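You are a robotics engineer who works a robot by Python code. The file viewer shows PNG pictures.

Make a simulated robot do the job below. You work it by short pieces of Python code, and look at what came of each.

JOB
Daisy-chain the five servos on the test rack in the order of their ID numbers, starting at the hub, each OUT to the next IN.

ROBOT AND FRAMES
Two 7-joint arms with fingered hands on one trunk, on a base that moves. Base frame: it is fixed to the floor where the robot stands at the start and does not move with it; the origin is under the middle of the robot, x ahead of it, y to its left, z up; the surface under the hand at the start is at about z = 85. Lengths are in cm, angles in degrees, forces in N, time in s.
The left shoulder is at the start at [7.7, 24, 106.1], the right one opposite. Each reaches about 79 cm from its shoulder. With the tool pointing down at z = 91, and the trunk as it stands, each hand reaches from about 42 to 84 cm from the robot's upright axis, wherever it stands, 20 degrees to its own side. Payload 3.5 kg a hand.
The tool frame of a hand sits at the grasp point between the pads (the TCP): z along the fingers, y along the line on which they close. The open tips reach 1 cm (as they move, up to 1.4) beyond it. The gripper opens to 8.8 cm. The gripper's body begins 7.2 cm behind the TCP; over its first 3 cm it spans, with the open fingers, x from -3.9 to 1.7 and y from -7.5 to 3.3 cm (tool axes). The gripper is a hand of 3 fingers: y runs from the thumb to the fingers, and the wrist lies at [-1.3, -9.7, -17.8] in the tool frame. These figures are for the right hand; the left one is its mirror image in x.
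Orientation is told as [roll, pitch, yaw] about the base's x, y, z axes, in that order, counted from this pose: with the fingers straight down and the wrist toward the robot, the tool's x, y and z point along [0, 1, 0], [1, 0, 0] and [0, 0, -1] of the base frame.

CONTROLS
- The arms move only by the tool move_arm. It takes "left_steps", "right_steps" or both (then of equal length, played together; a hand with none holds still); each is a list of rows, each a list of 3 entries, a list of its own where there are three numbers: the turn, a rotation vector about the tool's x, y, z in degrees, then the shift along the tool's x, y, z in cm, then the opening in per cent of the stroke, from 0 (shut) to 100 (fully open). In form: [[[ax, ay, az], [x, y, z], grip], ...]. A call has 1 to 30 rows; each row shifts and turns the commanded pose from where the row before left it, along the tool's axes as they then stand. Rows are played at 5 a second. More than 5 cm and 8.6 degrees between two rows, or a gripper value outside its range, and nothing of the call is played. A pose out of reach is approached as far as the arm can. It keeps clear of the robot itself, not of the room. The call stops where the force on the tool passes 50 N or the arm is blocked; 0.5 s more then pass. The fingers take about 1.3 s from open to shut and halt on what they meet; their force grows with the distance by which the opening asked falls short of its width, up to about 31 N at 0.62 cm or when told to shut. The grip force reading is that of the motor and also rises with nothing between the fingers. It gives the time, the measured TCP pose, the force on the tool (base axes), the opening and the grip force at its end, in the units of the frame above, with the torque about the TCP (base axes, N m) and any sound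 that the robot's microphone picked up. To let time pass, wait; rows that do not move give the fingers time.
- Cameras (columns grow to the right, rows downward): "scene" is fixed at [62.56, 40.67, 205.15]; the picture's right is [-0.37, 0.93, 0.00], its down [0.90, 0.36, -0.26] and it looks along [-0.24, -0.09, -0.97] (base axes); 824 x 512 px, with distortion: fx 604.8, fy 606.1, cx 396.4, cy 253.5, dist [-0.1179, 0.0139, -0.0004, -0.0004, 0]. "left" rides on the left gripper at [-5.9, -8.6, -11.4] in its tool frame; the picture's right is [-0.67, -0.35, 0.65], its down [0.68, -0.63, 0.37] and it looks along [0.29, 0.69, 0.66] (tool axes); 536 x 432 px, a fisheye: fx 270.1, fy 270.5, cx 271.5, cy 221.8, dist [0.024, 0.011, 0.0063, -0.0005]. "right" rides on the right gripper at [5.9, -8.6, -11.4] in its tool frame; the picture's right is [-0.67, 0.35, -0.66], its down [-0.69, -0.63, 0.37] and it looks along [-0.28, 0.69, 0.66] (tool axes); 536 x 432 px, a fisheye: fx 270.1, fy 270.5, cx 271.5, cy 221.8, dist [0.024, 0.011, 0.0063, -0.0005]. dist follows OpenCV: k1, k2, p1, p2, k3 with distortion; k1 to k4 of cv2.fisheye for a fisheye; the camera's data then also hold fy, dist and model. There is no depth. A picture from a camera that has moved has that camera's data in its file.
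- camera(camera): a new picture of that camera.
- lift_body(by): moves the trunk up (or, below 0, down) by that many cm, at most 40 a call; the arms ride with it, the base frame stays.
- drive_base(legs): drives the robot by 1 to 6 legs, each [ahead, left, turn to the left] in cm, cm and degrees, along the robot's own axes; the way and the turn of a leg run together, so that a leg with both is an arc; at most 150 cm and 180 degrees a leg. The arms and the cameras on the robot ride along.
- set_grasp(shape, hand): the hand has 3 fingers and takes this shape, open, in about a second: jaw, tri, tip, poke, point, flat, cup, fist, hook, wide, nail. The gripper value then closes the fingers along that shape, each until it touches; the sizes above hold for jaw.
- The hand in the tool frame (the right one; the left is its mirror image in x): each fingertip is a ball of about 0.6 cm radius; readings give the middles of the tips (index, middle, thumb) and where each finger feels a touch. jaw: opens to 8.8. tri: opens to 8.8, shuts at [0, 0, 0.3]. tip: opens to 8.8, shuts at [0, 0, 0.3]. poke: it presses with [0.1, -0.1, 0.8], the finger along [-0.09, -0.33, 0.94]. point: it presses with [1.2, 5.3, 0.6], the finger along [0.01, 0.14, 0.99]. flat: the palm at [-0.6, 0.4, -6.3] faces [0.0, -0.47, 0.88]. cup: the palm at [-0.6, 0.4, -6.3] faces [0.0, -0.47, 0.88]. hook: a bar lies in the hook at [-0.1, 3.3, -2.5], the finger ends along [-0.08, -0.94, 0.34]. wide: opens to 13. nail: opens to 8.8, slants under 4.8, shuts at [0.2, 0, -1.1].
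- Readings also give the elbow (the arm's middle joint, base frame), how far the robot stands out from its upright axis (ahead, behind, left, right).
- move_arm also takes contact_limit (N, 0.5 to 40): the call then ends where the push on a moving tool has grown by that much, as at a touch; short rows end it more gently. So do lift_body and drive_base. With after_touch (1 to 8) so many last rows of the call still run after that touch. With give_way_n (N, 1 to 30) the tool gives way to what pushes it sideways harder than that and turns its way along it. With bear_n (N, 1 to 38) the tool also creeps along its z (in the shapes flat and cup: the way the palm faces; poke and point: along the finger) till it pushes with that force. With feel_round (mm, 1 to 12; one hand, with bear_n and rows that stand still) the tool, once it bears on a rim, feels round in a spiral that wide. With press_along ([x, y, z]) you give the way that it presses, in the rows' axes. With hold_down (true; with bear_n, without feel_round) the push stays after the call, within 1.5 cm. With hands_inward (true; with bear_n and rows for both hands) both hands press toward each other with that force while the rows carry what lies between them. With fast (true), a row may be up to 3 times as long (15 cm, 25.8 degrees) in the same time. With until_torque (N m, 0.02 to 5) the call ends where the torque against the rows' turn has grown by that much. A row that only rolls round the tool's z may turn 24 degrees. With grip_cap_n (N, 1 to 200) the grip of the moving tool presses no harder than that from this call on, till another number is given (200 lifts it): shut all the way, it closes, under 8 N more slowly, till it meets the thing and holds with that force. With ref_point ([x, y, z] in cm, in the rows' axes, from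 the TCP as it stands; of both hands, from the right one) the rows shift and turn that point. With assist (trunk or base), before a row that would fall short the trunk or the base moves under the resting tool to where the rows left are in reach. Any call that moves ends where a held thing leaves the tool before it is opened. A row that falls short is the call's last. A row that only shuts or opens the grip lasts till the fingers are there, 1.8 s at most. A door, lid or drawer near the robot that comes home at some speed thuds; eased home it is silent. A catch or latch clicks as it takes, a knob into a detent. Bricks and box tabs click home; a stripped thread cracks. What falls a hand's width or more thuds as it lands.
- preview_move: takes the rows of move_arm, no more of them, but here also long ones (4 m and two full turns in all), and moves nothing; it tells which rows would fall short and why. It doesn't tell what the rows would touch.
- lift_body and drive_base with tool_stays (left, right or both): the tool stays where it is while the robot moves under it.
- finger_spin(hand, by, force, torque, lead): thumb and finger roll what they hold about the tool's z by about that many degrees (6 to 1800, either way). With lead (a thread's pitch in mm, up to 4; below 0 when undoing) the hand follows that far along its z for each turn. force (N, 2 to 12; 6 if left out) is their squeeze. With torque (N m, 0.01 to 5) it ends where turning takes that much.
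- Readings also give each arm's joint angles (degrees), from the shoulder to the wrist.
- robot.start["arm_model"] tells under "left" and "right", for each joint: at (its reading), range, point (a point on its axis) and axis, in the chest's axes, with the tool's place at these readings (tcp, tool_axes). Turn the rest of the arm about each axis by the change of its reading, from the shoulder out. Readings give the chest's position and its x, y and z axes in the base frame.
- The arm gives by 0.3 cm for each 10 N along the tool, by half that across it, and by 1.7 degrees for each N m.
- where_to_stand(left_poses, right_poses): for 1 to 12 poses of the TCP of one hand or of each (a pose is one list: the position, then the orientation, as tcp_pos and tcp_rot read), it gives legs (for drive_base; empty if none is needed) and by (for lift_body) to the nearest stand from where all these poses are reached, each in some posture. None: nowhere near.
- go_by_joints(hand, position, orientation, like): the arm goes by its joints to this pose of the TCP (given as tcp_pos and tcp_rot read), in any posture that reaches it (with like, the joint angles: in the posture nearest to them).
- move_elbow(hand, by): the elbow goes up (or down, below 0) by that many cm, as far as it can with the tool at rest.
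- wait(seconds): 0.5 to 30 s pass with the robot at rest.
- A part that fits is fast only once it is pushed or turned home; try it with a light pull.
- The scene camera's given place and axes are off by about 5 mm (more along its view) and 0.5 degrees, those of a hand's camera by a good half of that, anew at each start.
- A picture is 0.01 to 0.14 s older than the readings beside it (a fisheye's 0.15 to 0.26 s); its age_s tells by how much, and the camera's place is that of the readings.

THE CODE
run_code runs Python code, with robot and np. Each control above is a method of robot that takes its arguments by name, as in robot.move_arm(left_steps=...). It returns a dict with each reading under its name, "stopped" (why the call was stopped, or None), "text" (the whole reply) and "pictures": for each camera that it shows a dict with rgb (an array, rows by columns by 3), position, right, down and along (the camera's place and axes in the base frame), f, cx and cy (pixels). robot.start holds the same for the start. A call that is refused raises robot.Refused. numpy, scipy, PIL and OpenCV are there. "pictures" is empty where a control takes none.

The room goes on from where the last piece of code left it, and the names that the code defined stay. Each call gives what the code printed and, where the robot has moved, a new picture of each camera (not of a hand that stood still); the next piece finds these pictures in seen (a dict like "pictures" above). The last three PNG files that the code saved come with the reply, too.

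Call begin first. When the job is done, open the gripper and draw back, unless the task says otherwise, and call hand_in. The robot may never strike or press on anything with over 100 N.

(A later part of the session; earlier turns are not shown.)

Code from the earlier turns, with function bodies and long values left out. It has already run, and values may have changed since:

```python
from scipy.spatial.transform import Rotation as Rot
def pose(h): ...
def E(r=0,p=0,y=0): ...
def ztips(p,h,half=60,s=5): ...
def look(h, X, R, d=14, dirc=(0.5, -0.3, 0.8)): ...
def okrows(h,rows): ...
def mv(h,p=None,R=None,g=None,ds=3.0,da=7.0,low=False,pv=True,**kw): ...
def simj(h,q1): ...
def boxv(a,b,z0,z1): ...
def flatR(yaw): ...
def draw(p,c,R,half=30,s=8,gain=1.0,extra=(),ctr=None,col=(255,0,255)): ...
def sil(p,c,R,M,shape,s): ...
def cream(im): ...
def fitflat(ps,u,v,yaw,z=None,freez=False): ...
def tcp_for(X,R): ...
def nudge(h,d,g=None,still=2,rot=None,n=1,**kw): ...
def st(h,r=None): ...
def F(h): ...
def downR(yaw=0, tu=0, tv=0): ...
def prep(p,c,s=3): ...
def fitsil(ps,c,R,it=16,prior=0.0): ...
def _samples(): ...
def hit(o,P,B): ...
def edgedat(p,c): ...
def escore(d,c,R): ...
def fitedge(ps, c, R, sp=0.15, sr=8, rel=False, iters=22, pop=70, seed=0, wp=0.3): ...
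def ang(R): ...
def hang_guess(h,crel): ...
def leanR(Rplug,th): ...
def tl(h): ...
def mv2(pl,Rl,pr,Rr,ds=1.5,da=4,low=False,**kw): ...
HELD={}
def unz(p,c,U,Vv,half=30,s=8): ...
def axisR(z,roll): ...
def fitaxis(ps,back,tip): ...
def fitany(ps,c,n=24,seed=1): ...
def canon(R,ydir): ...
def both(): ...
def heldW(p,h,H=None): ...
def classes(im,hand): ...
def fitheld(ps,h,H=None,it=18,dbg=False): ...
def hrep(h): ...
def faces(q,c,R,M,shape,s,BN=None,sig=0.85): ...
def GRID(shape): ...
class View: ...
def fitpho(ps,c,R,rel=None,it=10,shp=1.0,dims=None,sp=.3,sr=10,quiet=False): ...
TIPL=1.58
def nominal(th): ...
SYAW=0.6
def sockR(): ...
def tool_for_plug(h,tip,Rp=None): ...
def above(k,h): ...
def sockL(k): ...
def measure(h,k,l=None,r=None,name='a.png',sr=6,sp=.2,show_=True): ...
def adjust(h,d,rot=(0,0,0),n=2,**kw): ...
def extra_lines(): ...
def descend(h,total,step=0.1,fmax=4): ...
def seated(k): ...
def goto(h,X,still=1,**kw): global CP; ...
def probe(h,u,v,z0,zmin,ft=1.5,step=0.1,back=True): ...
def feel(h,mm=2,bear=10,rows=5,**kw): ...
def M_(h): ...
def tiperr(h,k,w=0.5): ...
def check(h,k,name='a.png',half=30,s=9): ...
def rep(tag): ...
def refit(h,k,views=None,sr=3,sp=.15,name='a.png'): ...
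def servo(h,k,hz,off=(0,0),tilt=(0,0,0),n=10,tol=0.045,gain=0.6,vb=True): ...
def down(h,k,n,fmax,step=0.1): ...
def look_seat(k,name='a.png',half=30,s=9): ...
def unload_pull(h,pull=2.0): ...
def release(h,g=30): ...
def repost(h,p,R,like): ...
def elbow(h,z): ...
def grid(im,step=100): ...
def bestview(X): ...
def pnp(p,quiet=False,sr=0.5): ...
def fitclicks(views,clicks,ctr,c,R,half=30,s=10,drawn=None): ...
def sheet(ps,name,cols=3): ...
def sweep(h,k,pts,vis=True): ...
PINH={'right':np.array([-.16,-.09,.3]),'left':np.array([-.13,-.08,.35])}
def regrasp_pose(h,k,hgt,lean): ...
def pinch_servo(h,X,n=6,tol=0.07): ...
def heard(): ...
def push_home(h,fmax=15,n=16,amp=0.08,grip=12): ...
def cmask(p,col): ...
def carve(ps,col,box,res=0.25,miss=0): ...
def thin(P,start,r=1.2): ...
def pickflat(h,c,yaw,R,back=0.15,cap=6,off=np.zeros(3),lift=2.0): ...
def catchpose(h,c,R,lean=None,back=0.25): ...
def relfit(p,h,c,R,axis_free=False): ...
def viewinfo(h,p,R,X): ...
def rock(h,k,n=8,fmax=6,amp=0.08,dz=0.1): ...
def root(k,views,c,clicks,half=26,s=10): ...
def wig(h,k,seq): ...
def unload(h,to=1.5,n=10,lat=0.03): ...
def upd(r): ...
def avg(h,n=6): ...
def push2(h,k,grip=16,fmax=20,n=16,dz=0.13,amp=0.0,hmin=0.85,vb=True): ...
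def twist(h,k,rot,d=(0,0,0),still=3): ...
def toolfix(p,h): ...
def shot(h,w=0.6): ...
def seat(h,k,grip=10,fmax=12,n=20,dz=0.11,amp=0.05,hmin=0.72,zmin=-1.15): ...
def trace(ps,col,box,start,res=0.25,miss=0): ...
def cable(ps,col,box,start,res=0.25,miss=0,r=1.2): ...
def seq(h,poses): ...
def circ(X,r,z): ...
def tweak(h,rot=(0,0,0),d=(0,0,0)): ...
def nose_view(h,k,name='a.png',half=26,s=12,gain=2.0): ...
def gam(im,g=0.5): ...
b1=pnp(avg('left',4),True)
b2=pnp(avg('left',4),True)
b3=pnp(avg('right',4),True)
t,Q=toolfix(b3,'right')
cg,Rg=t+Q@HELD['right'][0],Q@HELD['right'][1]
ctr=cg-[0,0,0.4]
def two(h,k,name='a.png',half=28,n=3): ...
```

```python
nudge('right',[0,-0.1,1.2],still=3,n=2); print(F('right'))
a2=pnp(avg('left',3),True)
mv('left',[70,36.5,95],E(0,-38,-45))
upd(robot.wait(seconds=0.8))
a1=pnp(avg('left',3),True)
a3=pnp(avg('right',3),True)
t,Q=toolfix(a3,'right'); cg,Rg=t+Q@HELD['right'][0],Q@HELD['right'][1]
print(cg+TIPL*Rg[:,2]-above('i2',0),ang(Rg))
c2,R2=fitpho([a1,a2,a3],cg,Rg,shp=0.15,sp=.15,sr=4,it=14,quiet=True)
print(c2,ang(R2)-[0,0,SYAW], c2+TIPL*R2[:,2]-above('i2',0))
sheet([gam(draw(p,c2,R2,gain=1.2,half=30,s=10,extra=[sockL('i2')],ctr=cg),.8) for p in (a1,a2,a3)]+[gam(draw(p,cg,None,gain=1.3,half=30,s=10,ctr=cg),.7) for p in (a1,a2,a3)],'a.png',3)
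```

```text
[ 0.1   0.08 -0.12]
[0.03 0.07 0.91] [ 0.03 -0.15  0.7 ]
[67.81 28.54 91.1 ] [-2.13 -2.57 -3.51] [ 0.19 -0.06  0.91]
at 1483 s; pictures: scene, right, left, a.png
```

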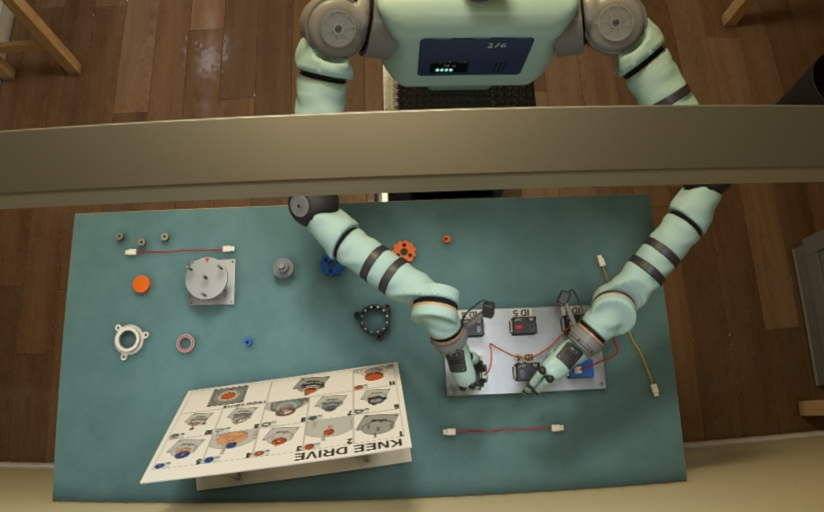

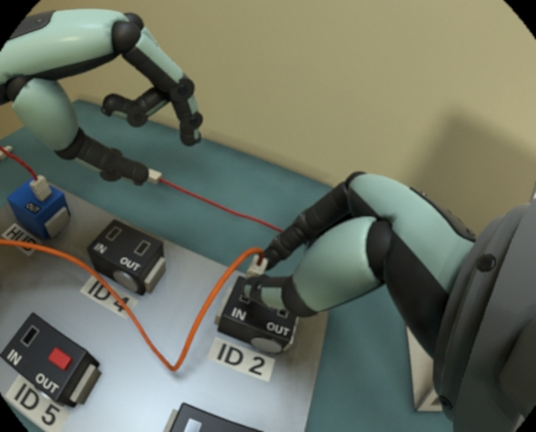

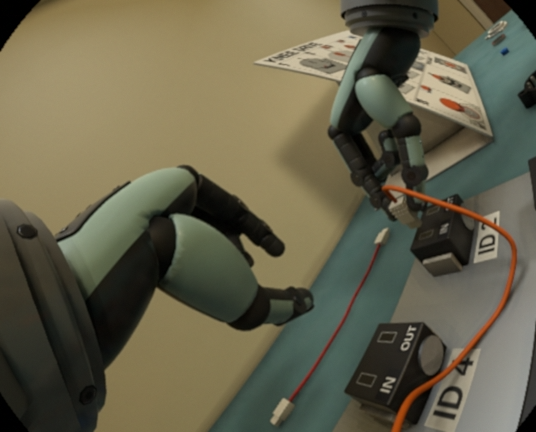

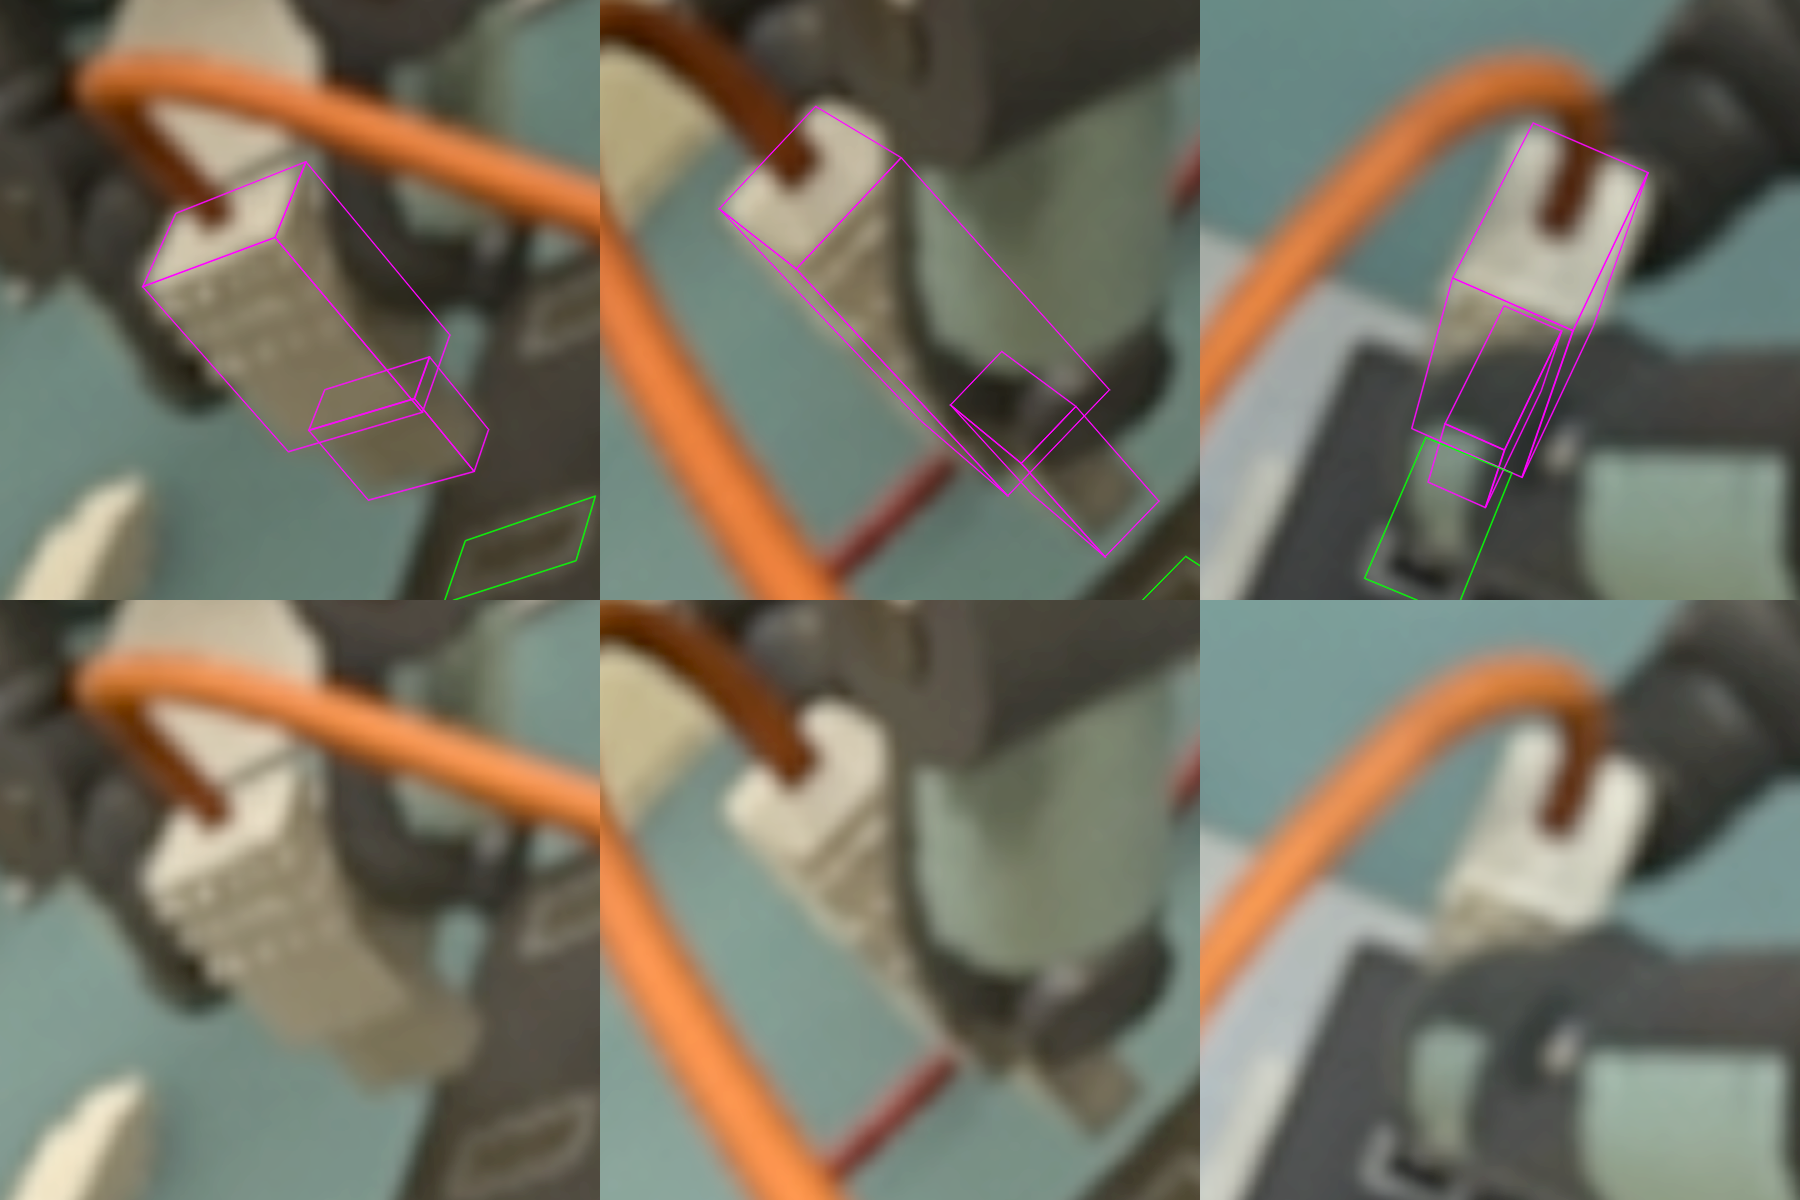

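```python
t,Q=toolfix(a3,'right'); HELD['right']=(Q.T@(c2-t),Q.T@R2); hrep('right')
servo('right','i2',0.5,gain=.8,tol=0.05)
servo('right','i2',0.15,gain=.8,tol=0.035)
l,q=two('right','i2',half=25)
```

```text
right c [ 0.17 -0.03  0.63] nose [-0.52  0.    0.85] wide [0.01 1.   0.01] tip [-0.64 -0.03  1.98] tool rpy for plug down [31.29  0.05 -0.78]
err [ 0.19 -0.06  0.91] ang [-2.19 -2.52 -3.55] F [-0.13 -0.05 -0.2 ]
err [ 0.04 -0.03  0.6 ] ang [-0.33 -0.13 -0.33] F [0.16 0.37 0.7 ]
err [ 0.03 -0.02  0.6 ] ang [-0.32 -0.14 -0.32] F [-0.75 -0.22 -0.3 ]
err [-0.05 -0.05  0.07] ang [-0.32 -0.12 -0.34] F [0.89 0.05 0.  ]
err [ 0.02 -0.06  0.13] ang [-0.32 -0.14 -0.34] F [-0.11  0.49  0.4 ]
err [-0.02  0.06  0.18] ang [-0.31 -0.14 -0.32] F [ 0.22  0.01 -0.5 ]
err [-0.02  0.06  0.18] ang [-0.32 -0.13 -0.32] F [ 0.42 -0.29  0.6 ]
err [-0.02  0.06  0.18] ang [-0.31 -0.14 -0.32] F [-0.02  0.45  0.5 ]
err [ 0.03 -0.02  0.14] ang [-0.38 -0.19 -0.36] F [-0.8  -0.09  0.1 ]
tip [ 0.03 -0.02  0.14] [-0.37 -0.18 -0.35] F [0.01 1.52 0.3 ]
at 1494 s; pictures: scene, right, a.png
```

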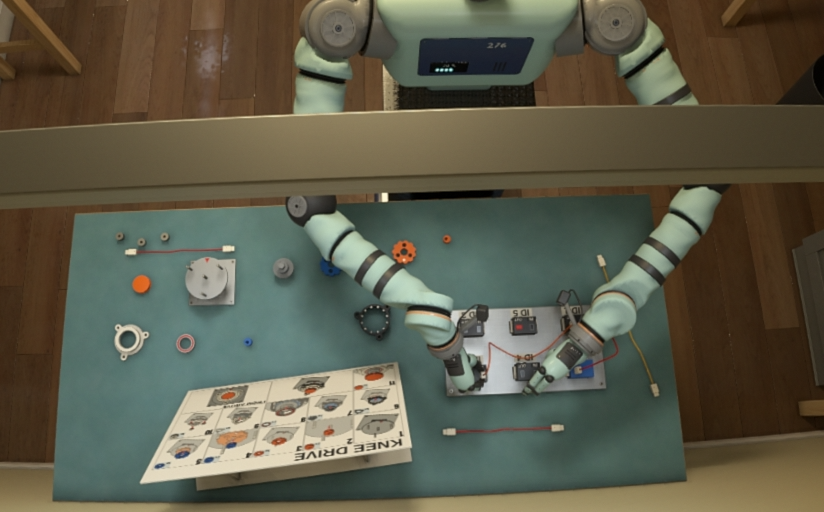

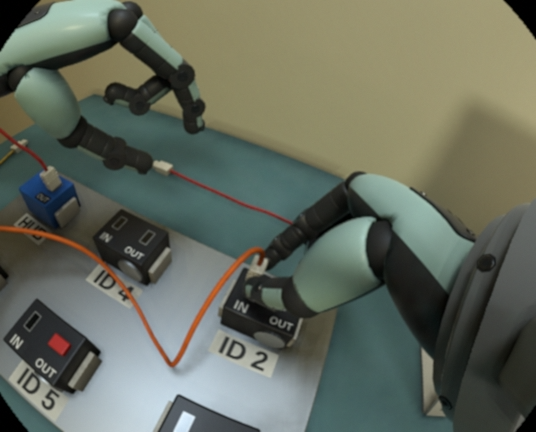

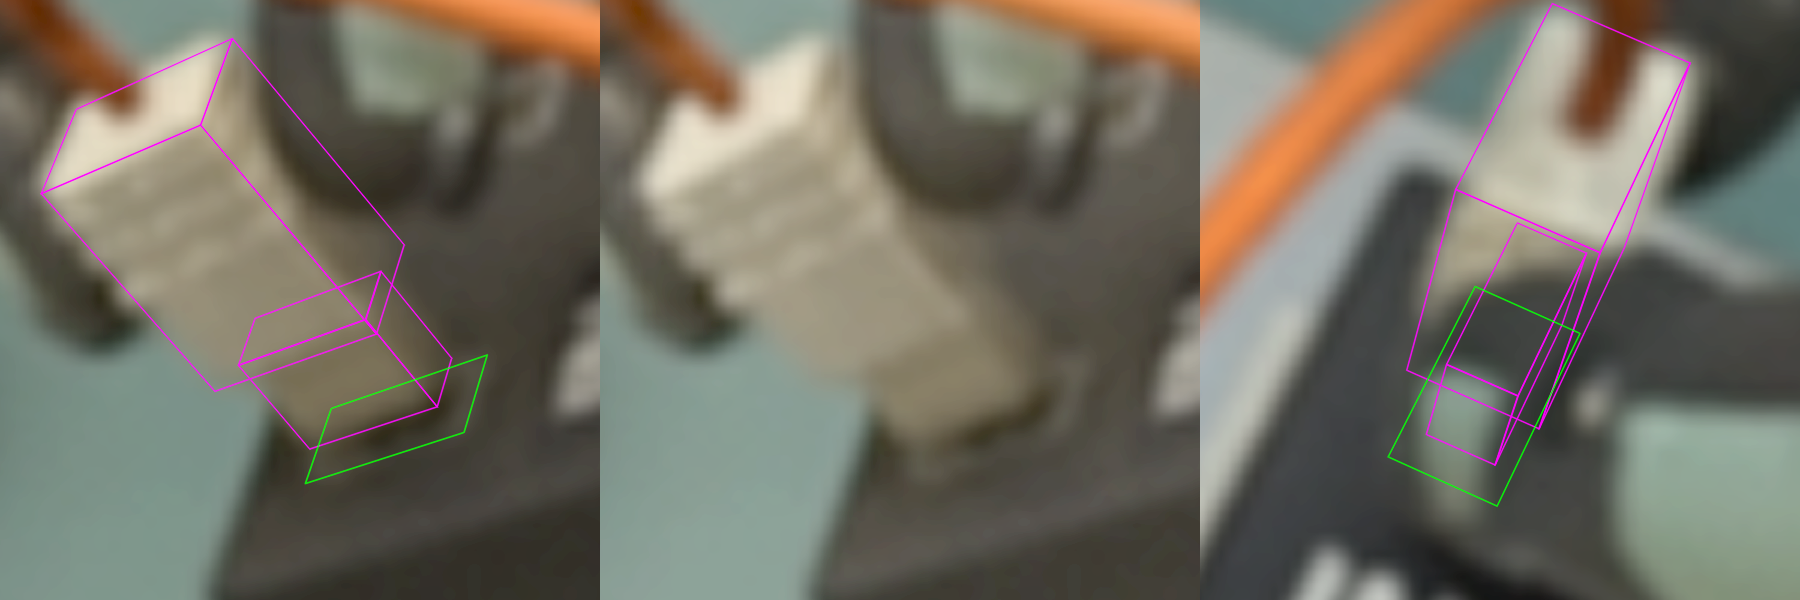

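```python
def desc(h,k,n,fmax=2.5,step=0.12,off=(0,0),g=0.5):
    e,a,q,_=tiperr(h,k,0)
    for i in range(n):
        d=(np.array(off)-e[:2])*g
        r=nudge(h,[d[0],d[1],-step],still=4); f=F(h); e,a,q,_=tiperr(h,k,0); print('tip',e,'F',f)
        if f[2]>fmax or r['stopped']: break
desc('right','i2',7)
l,q=two('right','i2',half=25)
```

```text
tip [ 0.06 -0.06 -0.03] F [ 0.04 -0.19  0.7 ]
tip [-0.01 -0.02 -0.07] F [ 0.54 -0.11  0.77]
tip [ 0.03  0.01 -0.19] F [ 0.64 -0.53  1.81]
tip [ 0.03 -0.06 -0.28] F [-0.08 -0.21  2.32]
tip [ 0.02 -0.04 -0.31] F [ 0.32 -0.84  3.49]
tip [ 0.02 -0.04 -0.31] [-0.33 -0.15 -0.33] F [ 0.5  -1.09  4.3 ]
at 1501 s; pictures: scene, right, a.png
```

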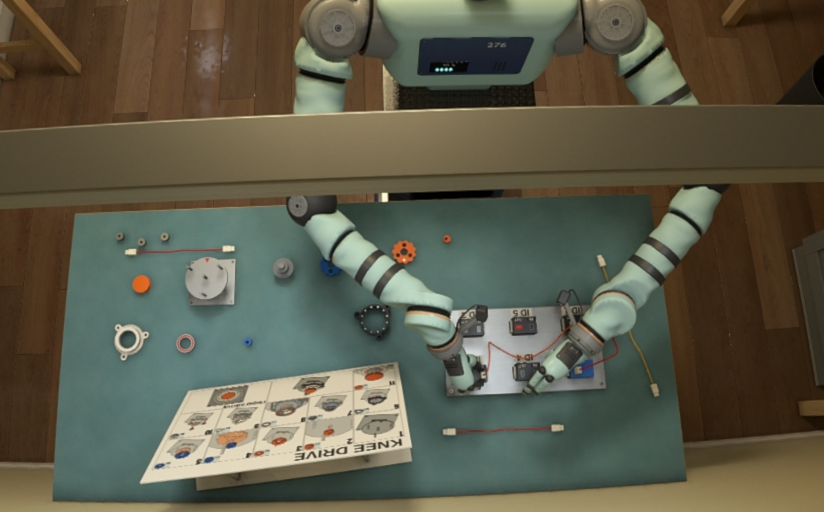

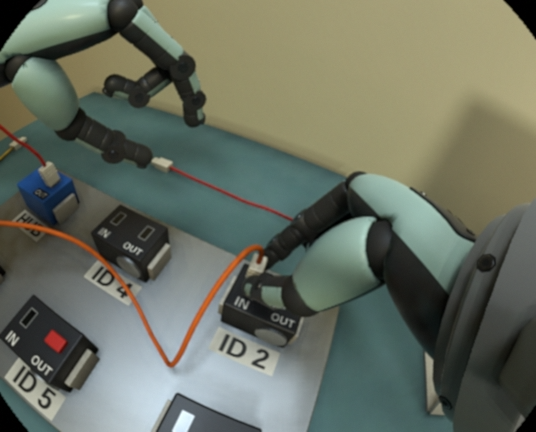

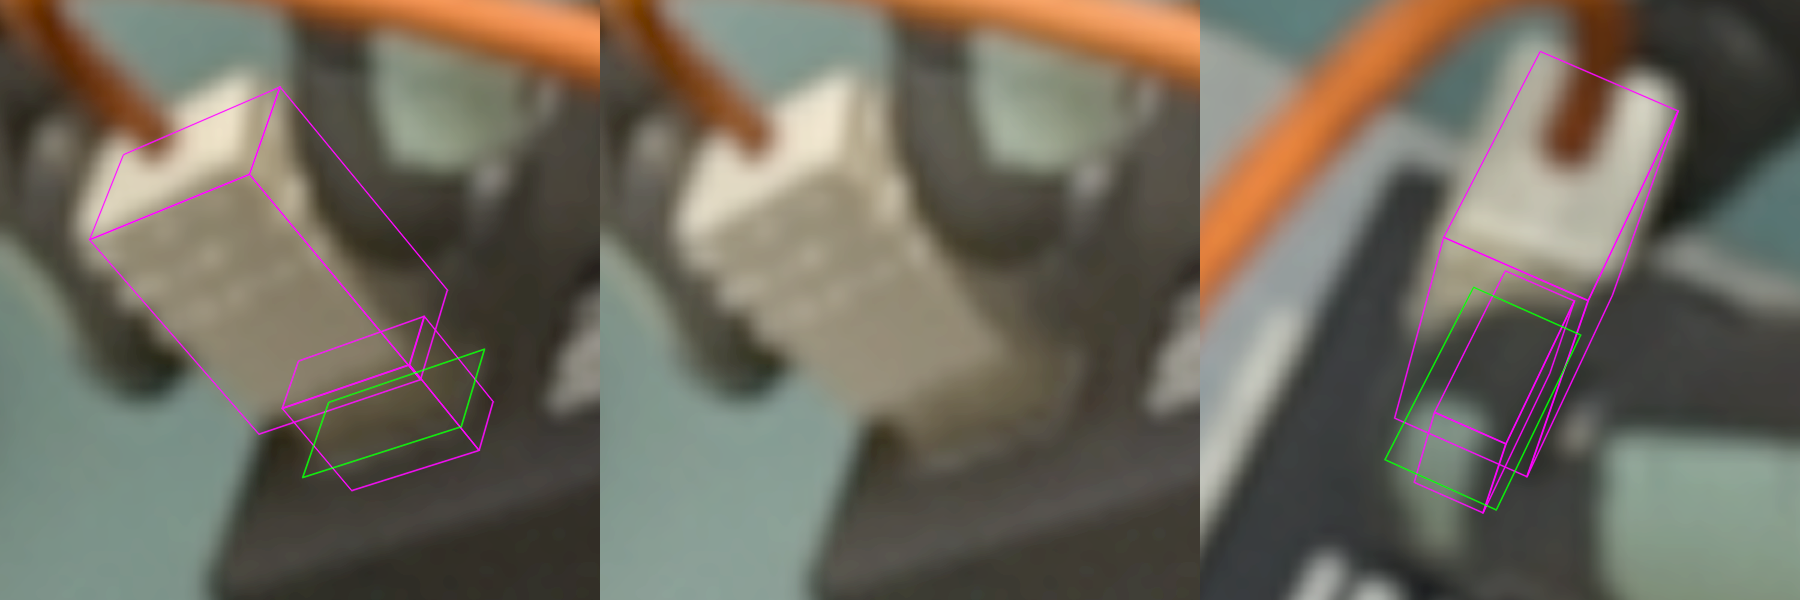

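```python
tweak('right',rot=(0,0,5))
wig('right','i2',[((0,0,0.08),(0,0,-2.5)),((0,0.03,0),(0,0,-2.5)),((0,0,-0.05),(0,0,-1.5))])
l,q=two('right','i2',half=25)
```

```text
(0, 0, 0.08) (0, 0, -2.5) tip [-0.02 -0.01 -0.29] [0.2 0.1 2.4] F [ 1.03 -0.83  2.15] []
(0, 0.03, 0) (0, 0, -2.5) tip [-0.02  0.04 -0.28] [ 0.2  0.1 -0.1] F [ 0.65 -0.82  2.3 ] []
(0, 0, -0.05) (0, 0, -1.5) tip [-0.03  0.04 -0.31] [ 0.2  0.2 -1.6] F [ 1.38 -1.31  2.01] []
tip [-0.03  0.05 -0.3 ] [ 0.21  0.2  -1.58] F [ 1.85 -2.01  2.7 ]
at 1505 s; pictures: scene, right, a.png
```

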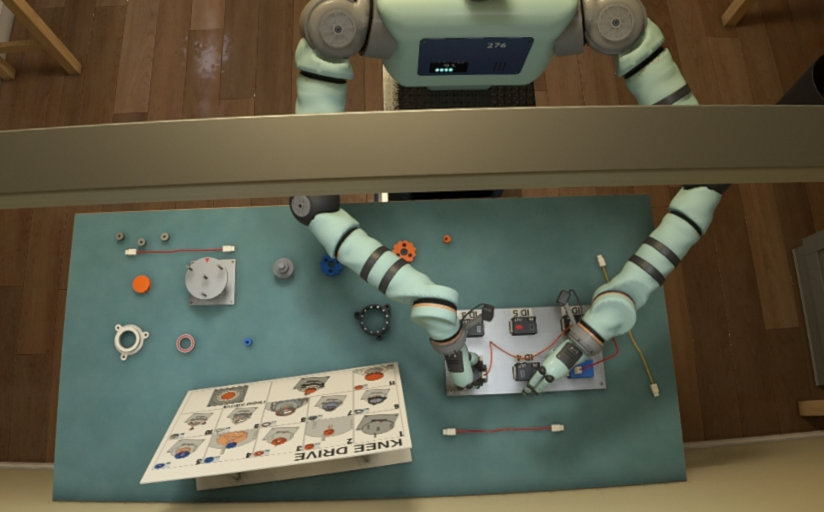

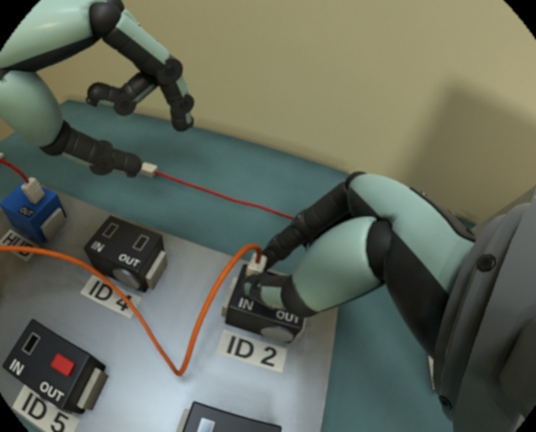

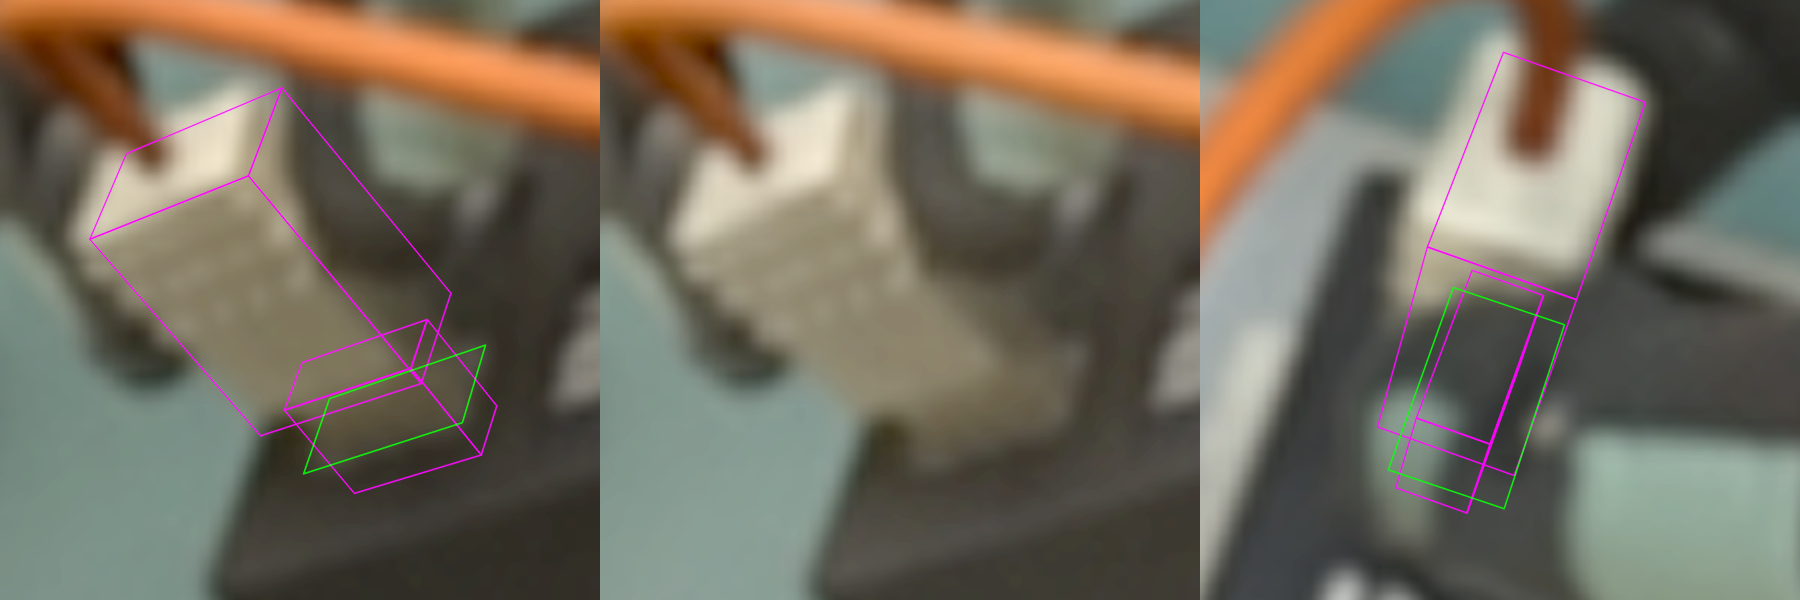

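```python
wig('right','i2',[((0.07,-0.08,0.0),(0,0,1)),((0.0,-0.03,-0.08),(0,0,0)),((0.0,0,-0.08),(0,-2,0)),((0.0,0,-0.06),(0,2,0))])
l,q=two('right','i2',half=25)
```

```text
(0.07, -0.08, 0.0) (0, 0, 1) tip [-0.01 -0.05 -0.33] [ 0.1  0.2 -0.7] F [ 1.16 -0.58  2.82] []
(0.0, -0.03, -0.08) (0, 0, 0) tip [ 0.   -0.09 -0.36] [ 0.1  0.1 -0.7] F [ 1.29 -0.18  3.55] []
(0.0, 0, -0.08) (0, -2, 0) tip [ 0.07 -0.12 -0.4 ] [ 0.2 -1.9 -0.7] F [ 2.07 -0.2   5.41] []
(0.0, 0, -0.06) (0, 2, 0) tip [ 0.04 -0.11 -0.39] [-0.  -0.2 -0.6] F [ 1.3  -1.19  5.53] []
tip [ 0.03 -0.09 -0.38] [-0.03 -0.18 -0.65] F [ 1.4  -0.29  5.1 ]
at 1511 s; pictures: scene, a.png
```

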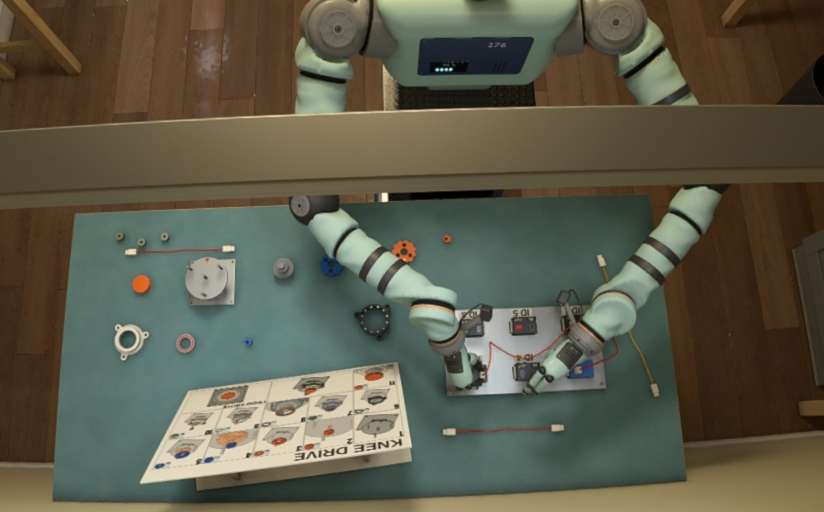

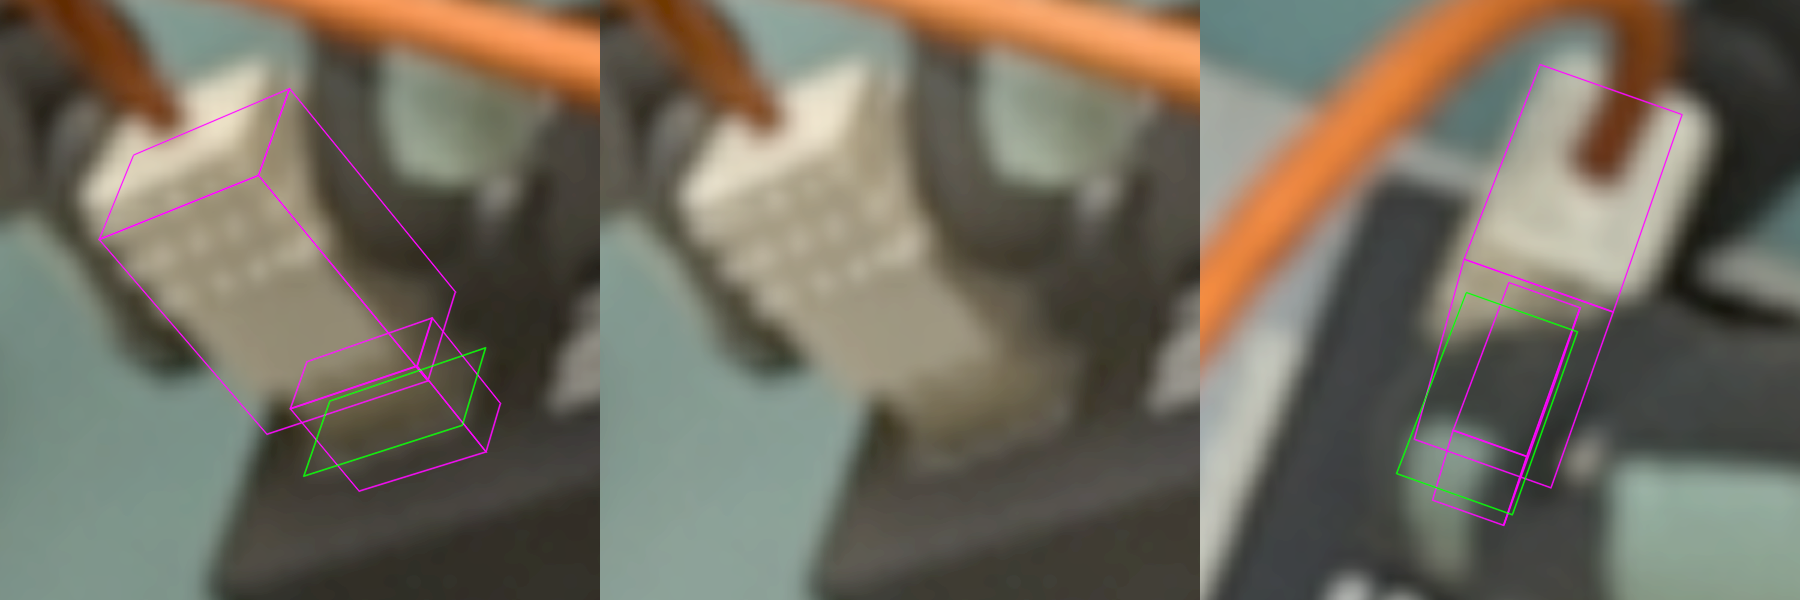

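```python
wig('right','i2',[((0.08,0.05,0.12),(0,0,0)),((0.08,0.03,0.0),(0,0,0)),((0.0,0,0),(0,0,-2.5)),((0.0,0,0),(0,0,2.5)),((0.0,0,0),(0,0,2.5))])
l,q=two('right','i2',half=25)
```

```text
(0.08, 0.05, 0.12) (0, 0, 0) tip [ 0.11 -0.07 -0.37] [-0.1 -0.1 -0.6] F [-0.52 -0.79  4.6 ] []
(0.08, 0.03, 0.0) (0, 0, 0) tip [ 0.18 -0.04 -0.39] [ 0.  -0.  -0.6] F [-1.71 -1.29  4.57] []
(0.0, 0, 0) (0, 0, -2.5) tip [ 0.19 -0.01 -0.39] [ 0.   0.1 -3. ] F [-1.8  -0.97  4.14] []
(0.0, 0, 0) (0, 0, 2.5) tip [ 0.14 -0.06 -0.41] [-0.   0.1 -1. ] F [-0.29 -0.19  3.7 ] []
(0.0, 0, 0) (0, 0, 2.5) tip [ 0.16 -0.01 -0.38] [-0.   0.1  1.5] F [-0.63 -0.75  3.  ] []
tip [ 0.16 -0.01 -0.38] [-0.02  0.14  1.51] F [ 0.5  -0.11  2.2 ]
at 1517 s; pictures: scene, a.png
```

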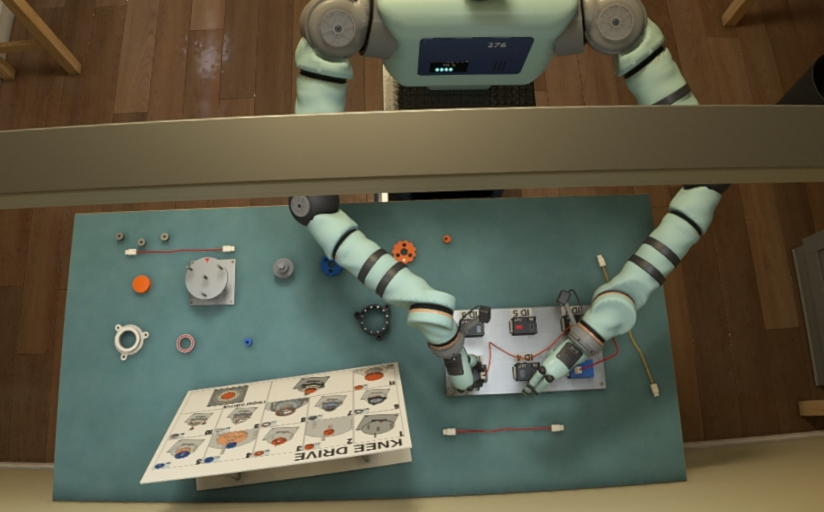

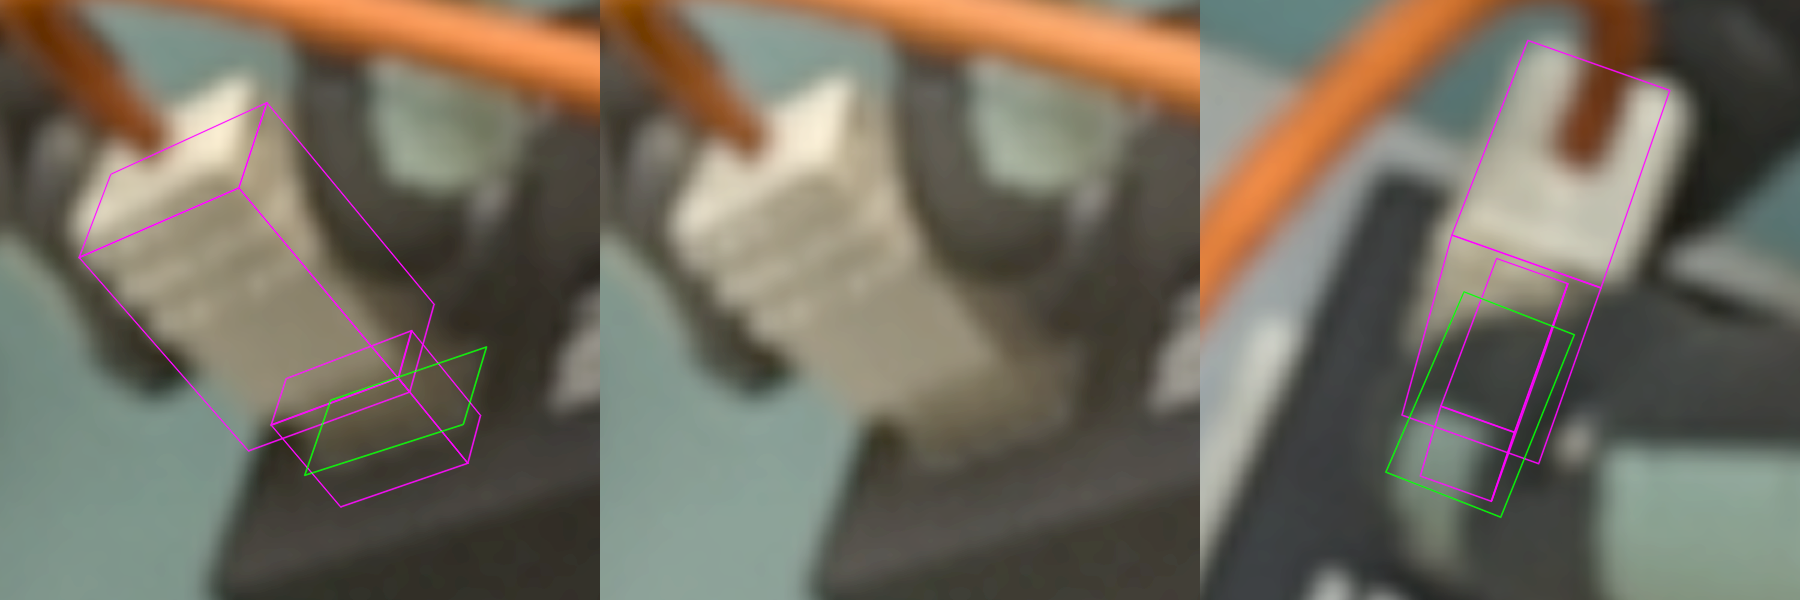

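```python
def rock(h,k,rots,ft=3.5,dz=0.08,lat=(0.05,0.0)):
    for rot in rots:
        f=F(h); d=[np.clip(f[0]*lat[0],-.08,.08),np.clip(f[1]*lat[1],-.05,.05),-dz if f[2]<ft else 0]
        t,Q=pose(h); X=above(k,-0.1); Rr=Rot.from_rotvec(np.radians(rot)).as_matrix()
        r=nudge(h,X+Rr@(t-X)-t+np.array(d,float),rot=rot,n=1,still=4); f=F(h); e,a,_,_=tiperr(h,k,0); print(rot,'tip',e,a.round(1),'F',f)
        if f[2]>8 or r['stopped']: break
rock('right','i2',[(0,-2.5,0),(0,-2,0),(0,0,2.5),(0,0,-2.5),(0,0,-2.5),(0,2,0),(0,0,2.5)])
l,q=two('right','i2',half=25)
```

```text
(0, -2.5, 0) tip [ 0.17  0.02 -0.42] [-0.1 -2.3  2.1] F [-0.14 -0.7   4.18]
(0, -2, 0) tip [ 0.21  0.04 -0.5 ] [-0.1 -4.2  1.6] F [-0.84 -1.16  5.23]
(0, 0, 2.5) tip [ 0.2  -0.05 -0.53] [-0.1 -4.7  4.1] F [-0.04 -1.12  4.31]
(0, 0, -2.5) tip [ 0.11  0.   -0.55] [-0.1 -4.4  1.8] F [ 0.74 -1.07  4.66]
(0, 0, -2.5) tip [ 0.17 -0.02 -0.54] [-0.2 -4.4 -0.7] F [-0.33 -1.07  4.15]
(0, 2, 0) tip [ 0.1  -0.06 -0.59] [-0.1 -2.6 -0.6] F [ 0.71 -0.75  4.4 ]
(0, 0, 2.5) tip [ 0.1  -0.06 -0.59] [-0.1 -2.7  1.5] F [ 0.63 -1.04  4.29]
tip [ 0.1  -0.06 -0.59] [-0.12 -2.69  1.52] F [ 0.64 -1.04  4.8 ]
at 1526 s; pictures: scene, a.png
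```

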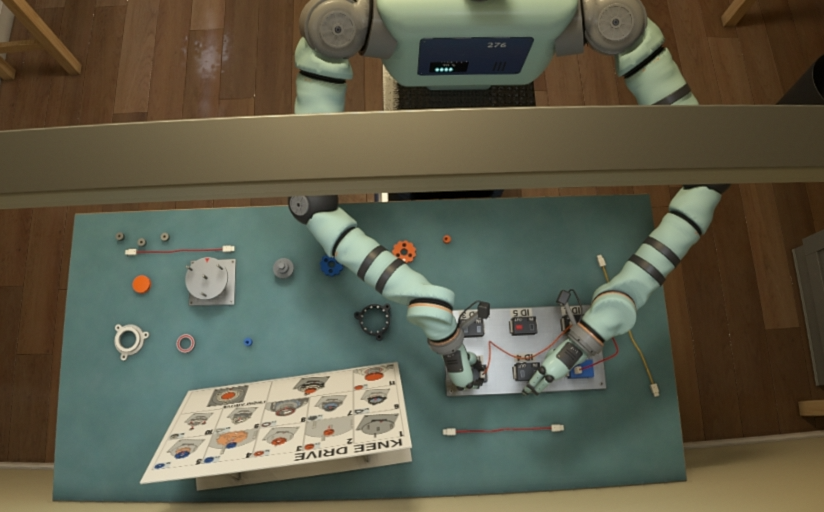

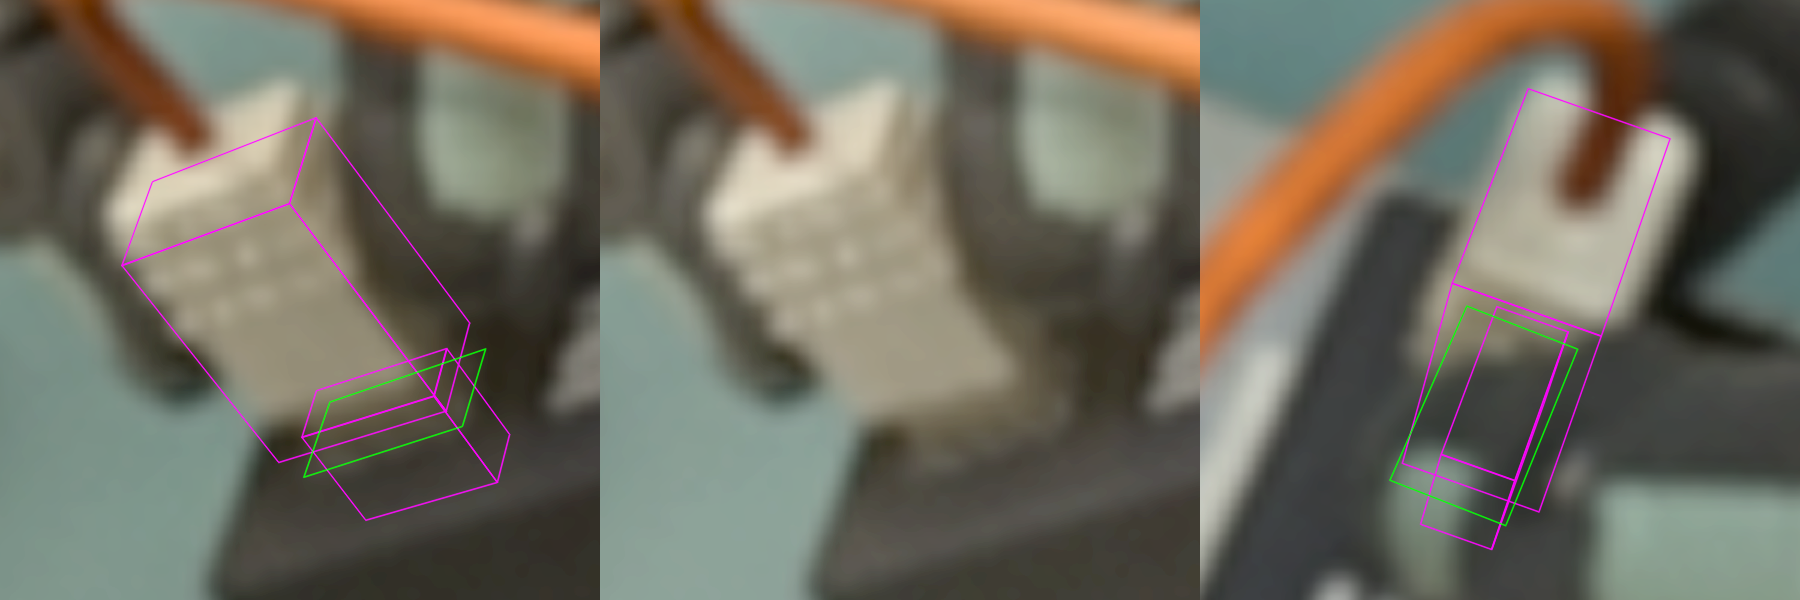

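```python
def cf2(h,k,views,cl,half=25,upd_=True):
    t,Q=toolfix(views[-1],h); c,R=t+Q@HELD[h][0],Q@HELD[h][1]
    c,R=fitclicks(views,cl,above(k,0.9),c,R,half=half,s=600//(2*half))
    print('tip',c+TIPL*R[:,2]-above(k,0),'ang',ang(R)-[0,0,SYAW],'pinch in plug',R.T@(t+Q@PINH[h]-c))
    if upd_: HELD[h]=(Q.T@(c-t),Q.T@R)
    return c,R
c,R=cf2('right','i2',[l,q],[{'E':(195,145),'A':(108,215),'B':(270,165),'C':(298,85),'a':(265,430),'b':(420,380)},{'E':(1580,195),'A':(1538,68),'D':(1697,135),'B':(1475,258),'C':(1622,318)}])
sheet([gam(draw(p,c,R,gain=1.2,half=25,s=12,extra=[sockL('i2')],ctr=above('i2',.9)),.8) for p in (l,q)],'a.png',2)
```

```text
click res [ 0.7  0.5 -0.3  0.5 -0.2 -0.4  0.4 -0.5 -0.2  0.1  0.6  0.   0.4 -0.3  1.3 -0.  -0.2 -0.7 -0.4  0.1 -0.3  0.3]
tip [ 0.01  0.   -0.34] ang [ 3.24 -1.76 -0.32] pinch in plug [-0.39 -0.03  0.11]
at 1526 s; pictures: a.png
```

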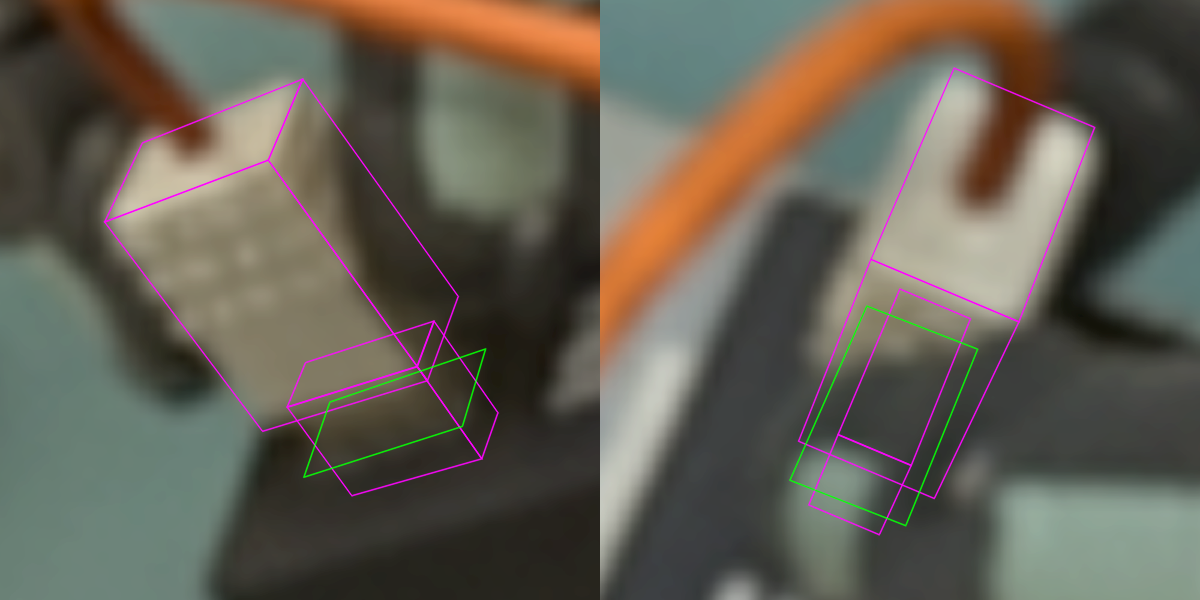

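```python
nudge('right',[0,0.08,0],still=3); print(F('right'))
rock('right','i2',[(0,1.5,0),(0,0,-2),(0,0,2),(0,-1.5,0),(0,0,2),(0,1.5,-2)],ft=5,dz=0.06)
l,q=two('right','i2',half=25)
```

```text
[-0.02 -1.97  4.05]
(0, 1.5, 0) tip [ 0.01  0.07 -0.34] [ 3.3 -0.3 -0.3] F [ 0.76 -1.43  3.69]
(0, 0, -2) tip [ 0.01  0.07 -0.37] [ 3.3 -0.4 -2. ] F [ 0.81 -1.1   4.66]
(0, 0, 2) tip [ 0.07  0.08 -0.38] [ 3.3 -0.2 -0.2] F [-0.22 -1.4   4.58]
(0, -1.5, 0) tip [-0.04  0.08 -0.4 ] [ 3.3 -1.4 -0.3] F [ 0.97 -0.97  5.75]
(0, 0, 2) tip [ 0.02  0.06 -0.41] [ 3.5 -1.1  1.7] F [-0.45 -1.38  4.74]
(0, 1.5, -2) tip [ 0.    0.01 -0.46] [ 3.   0.1 -0. ] F [-0.   -1.28  6.37]
tip [ 0.    0.01 -0.46] [ 3.05  0.07 -0.03] F [ 0.19 -1.06  6.2 ]
at 1534 s; pictures: scene, a.png
```

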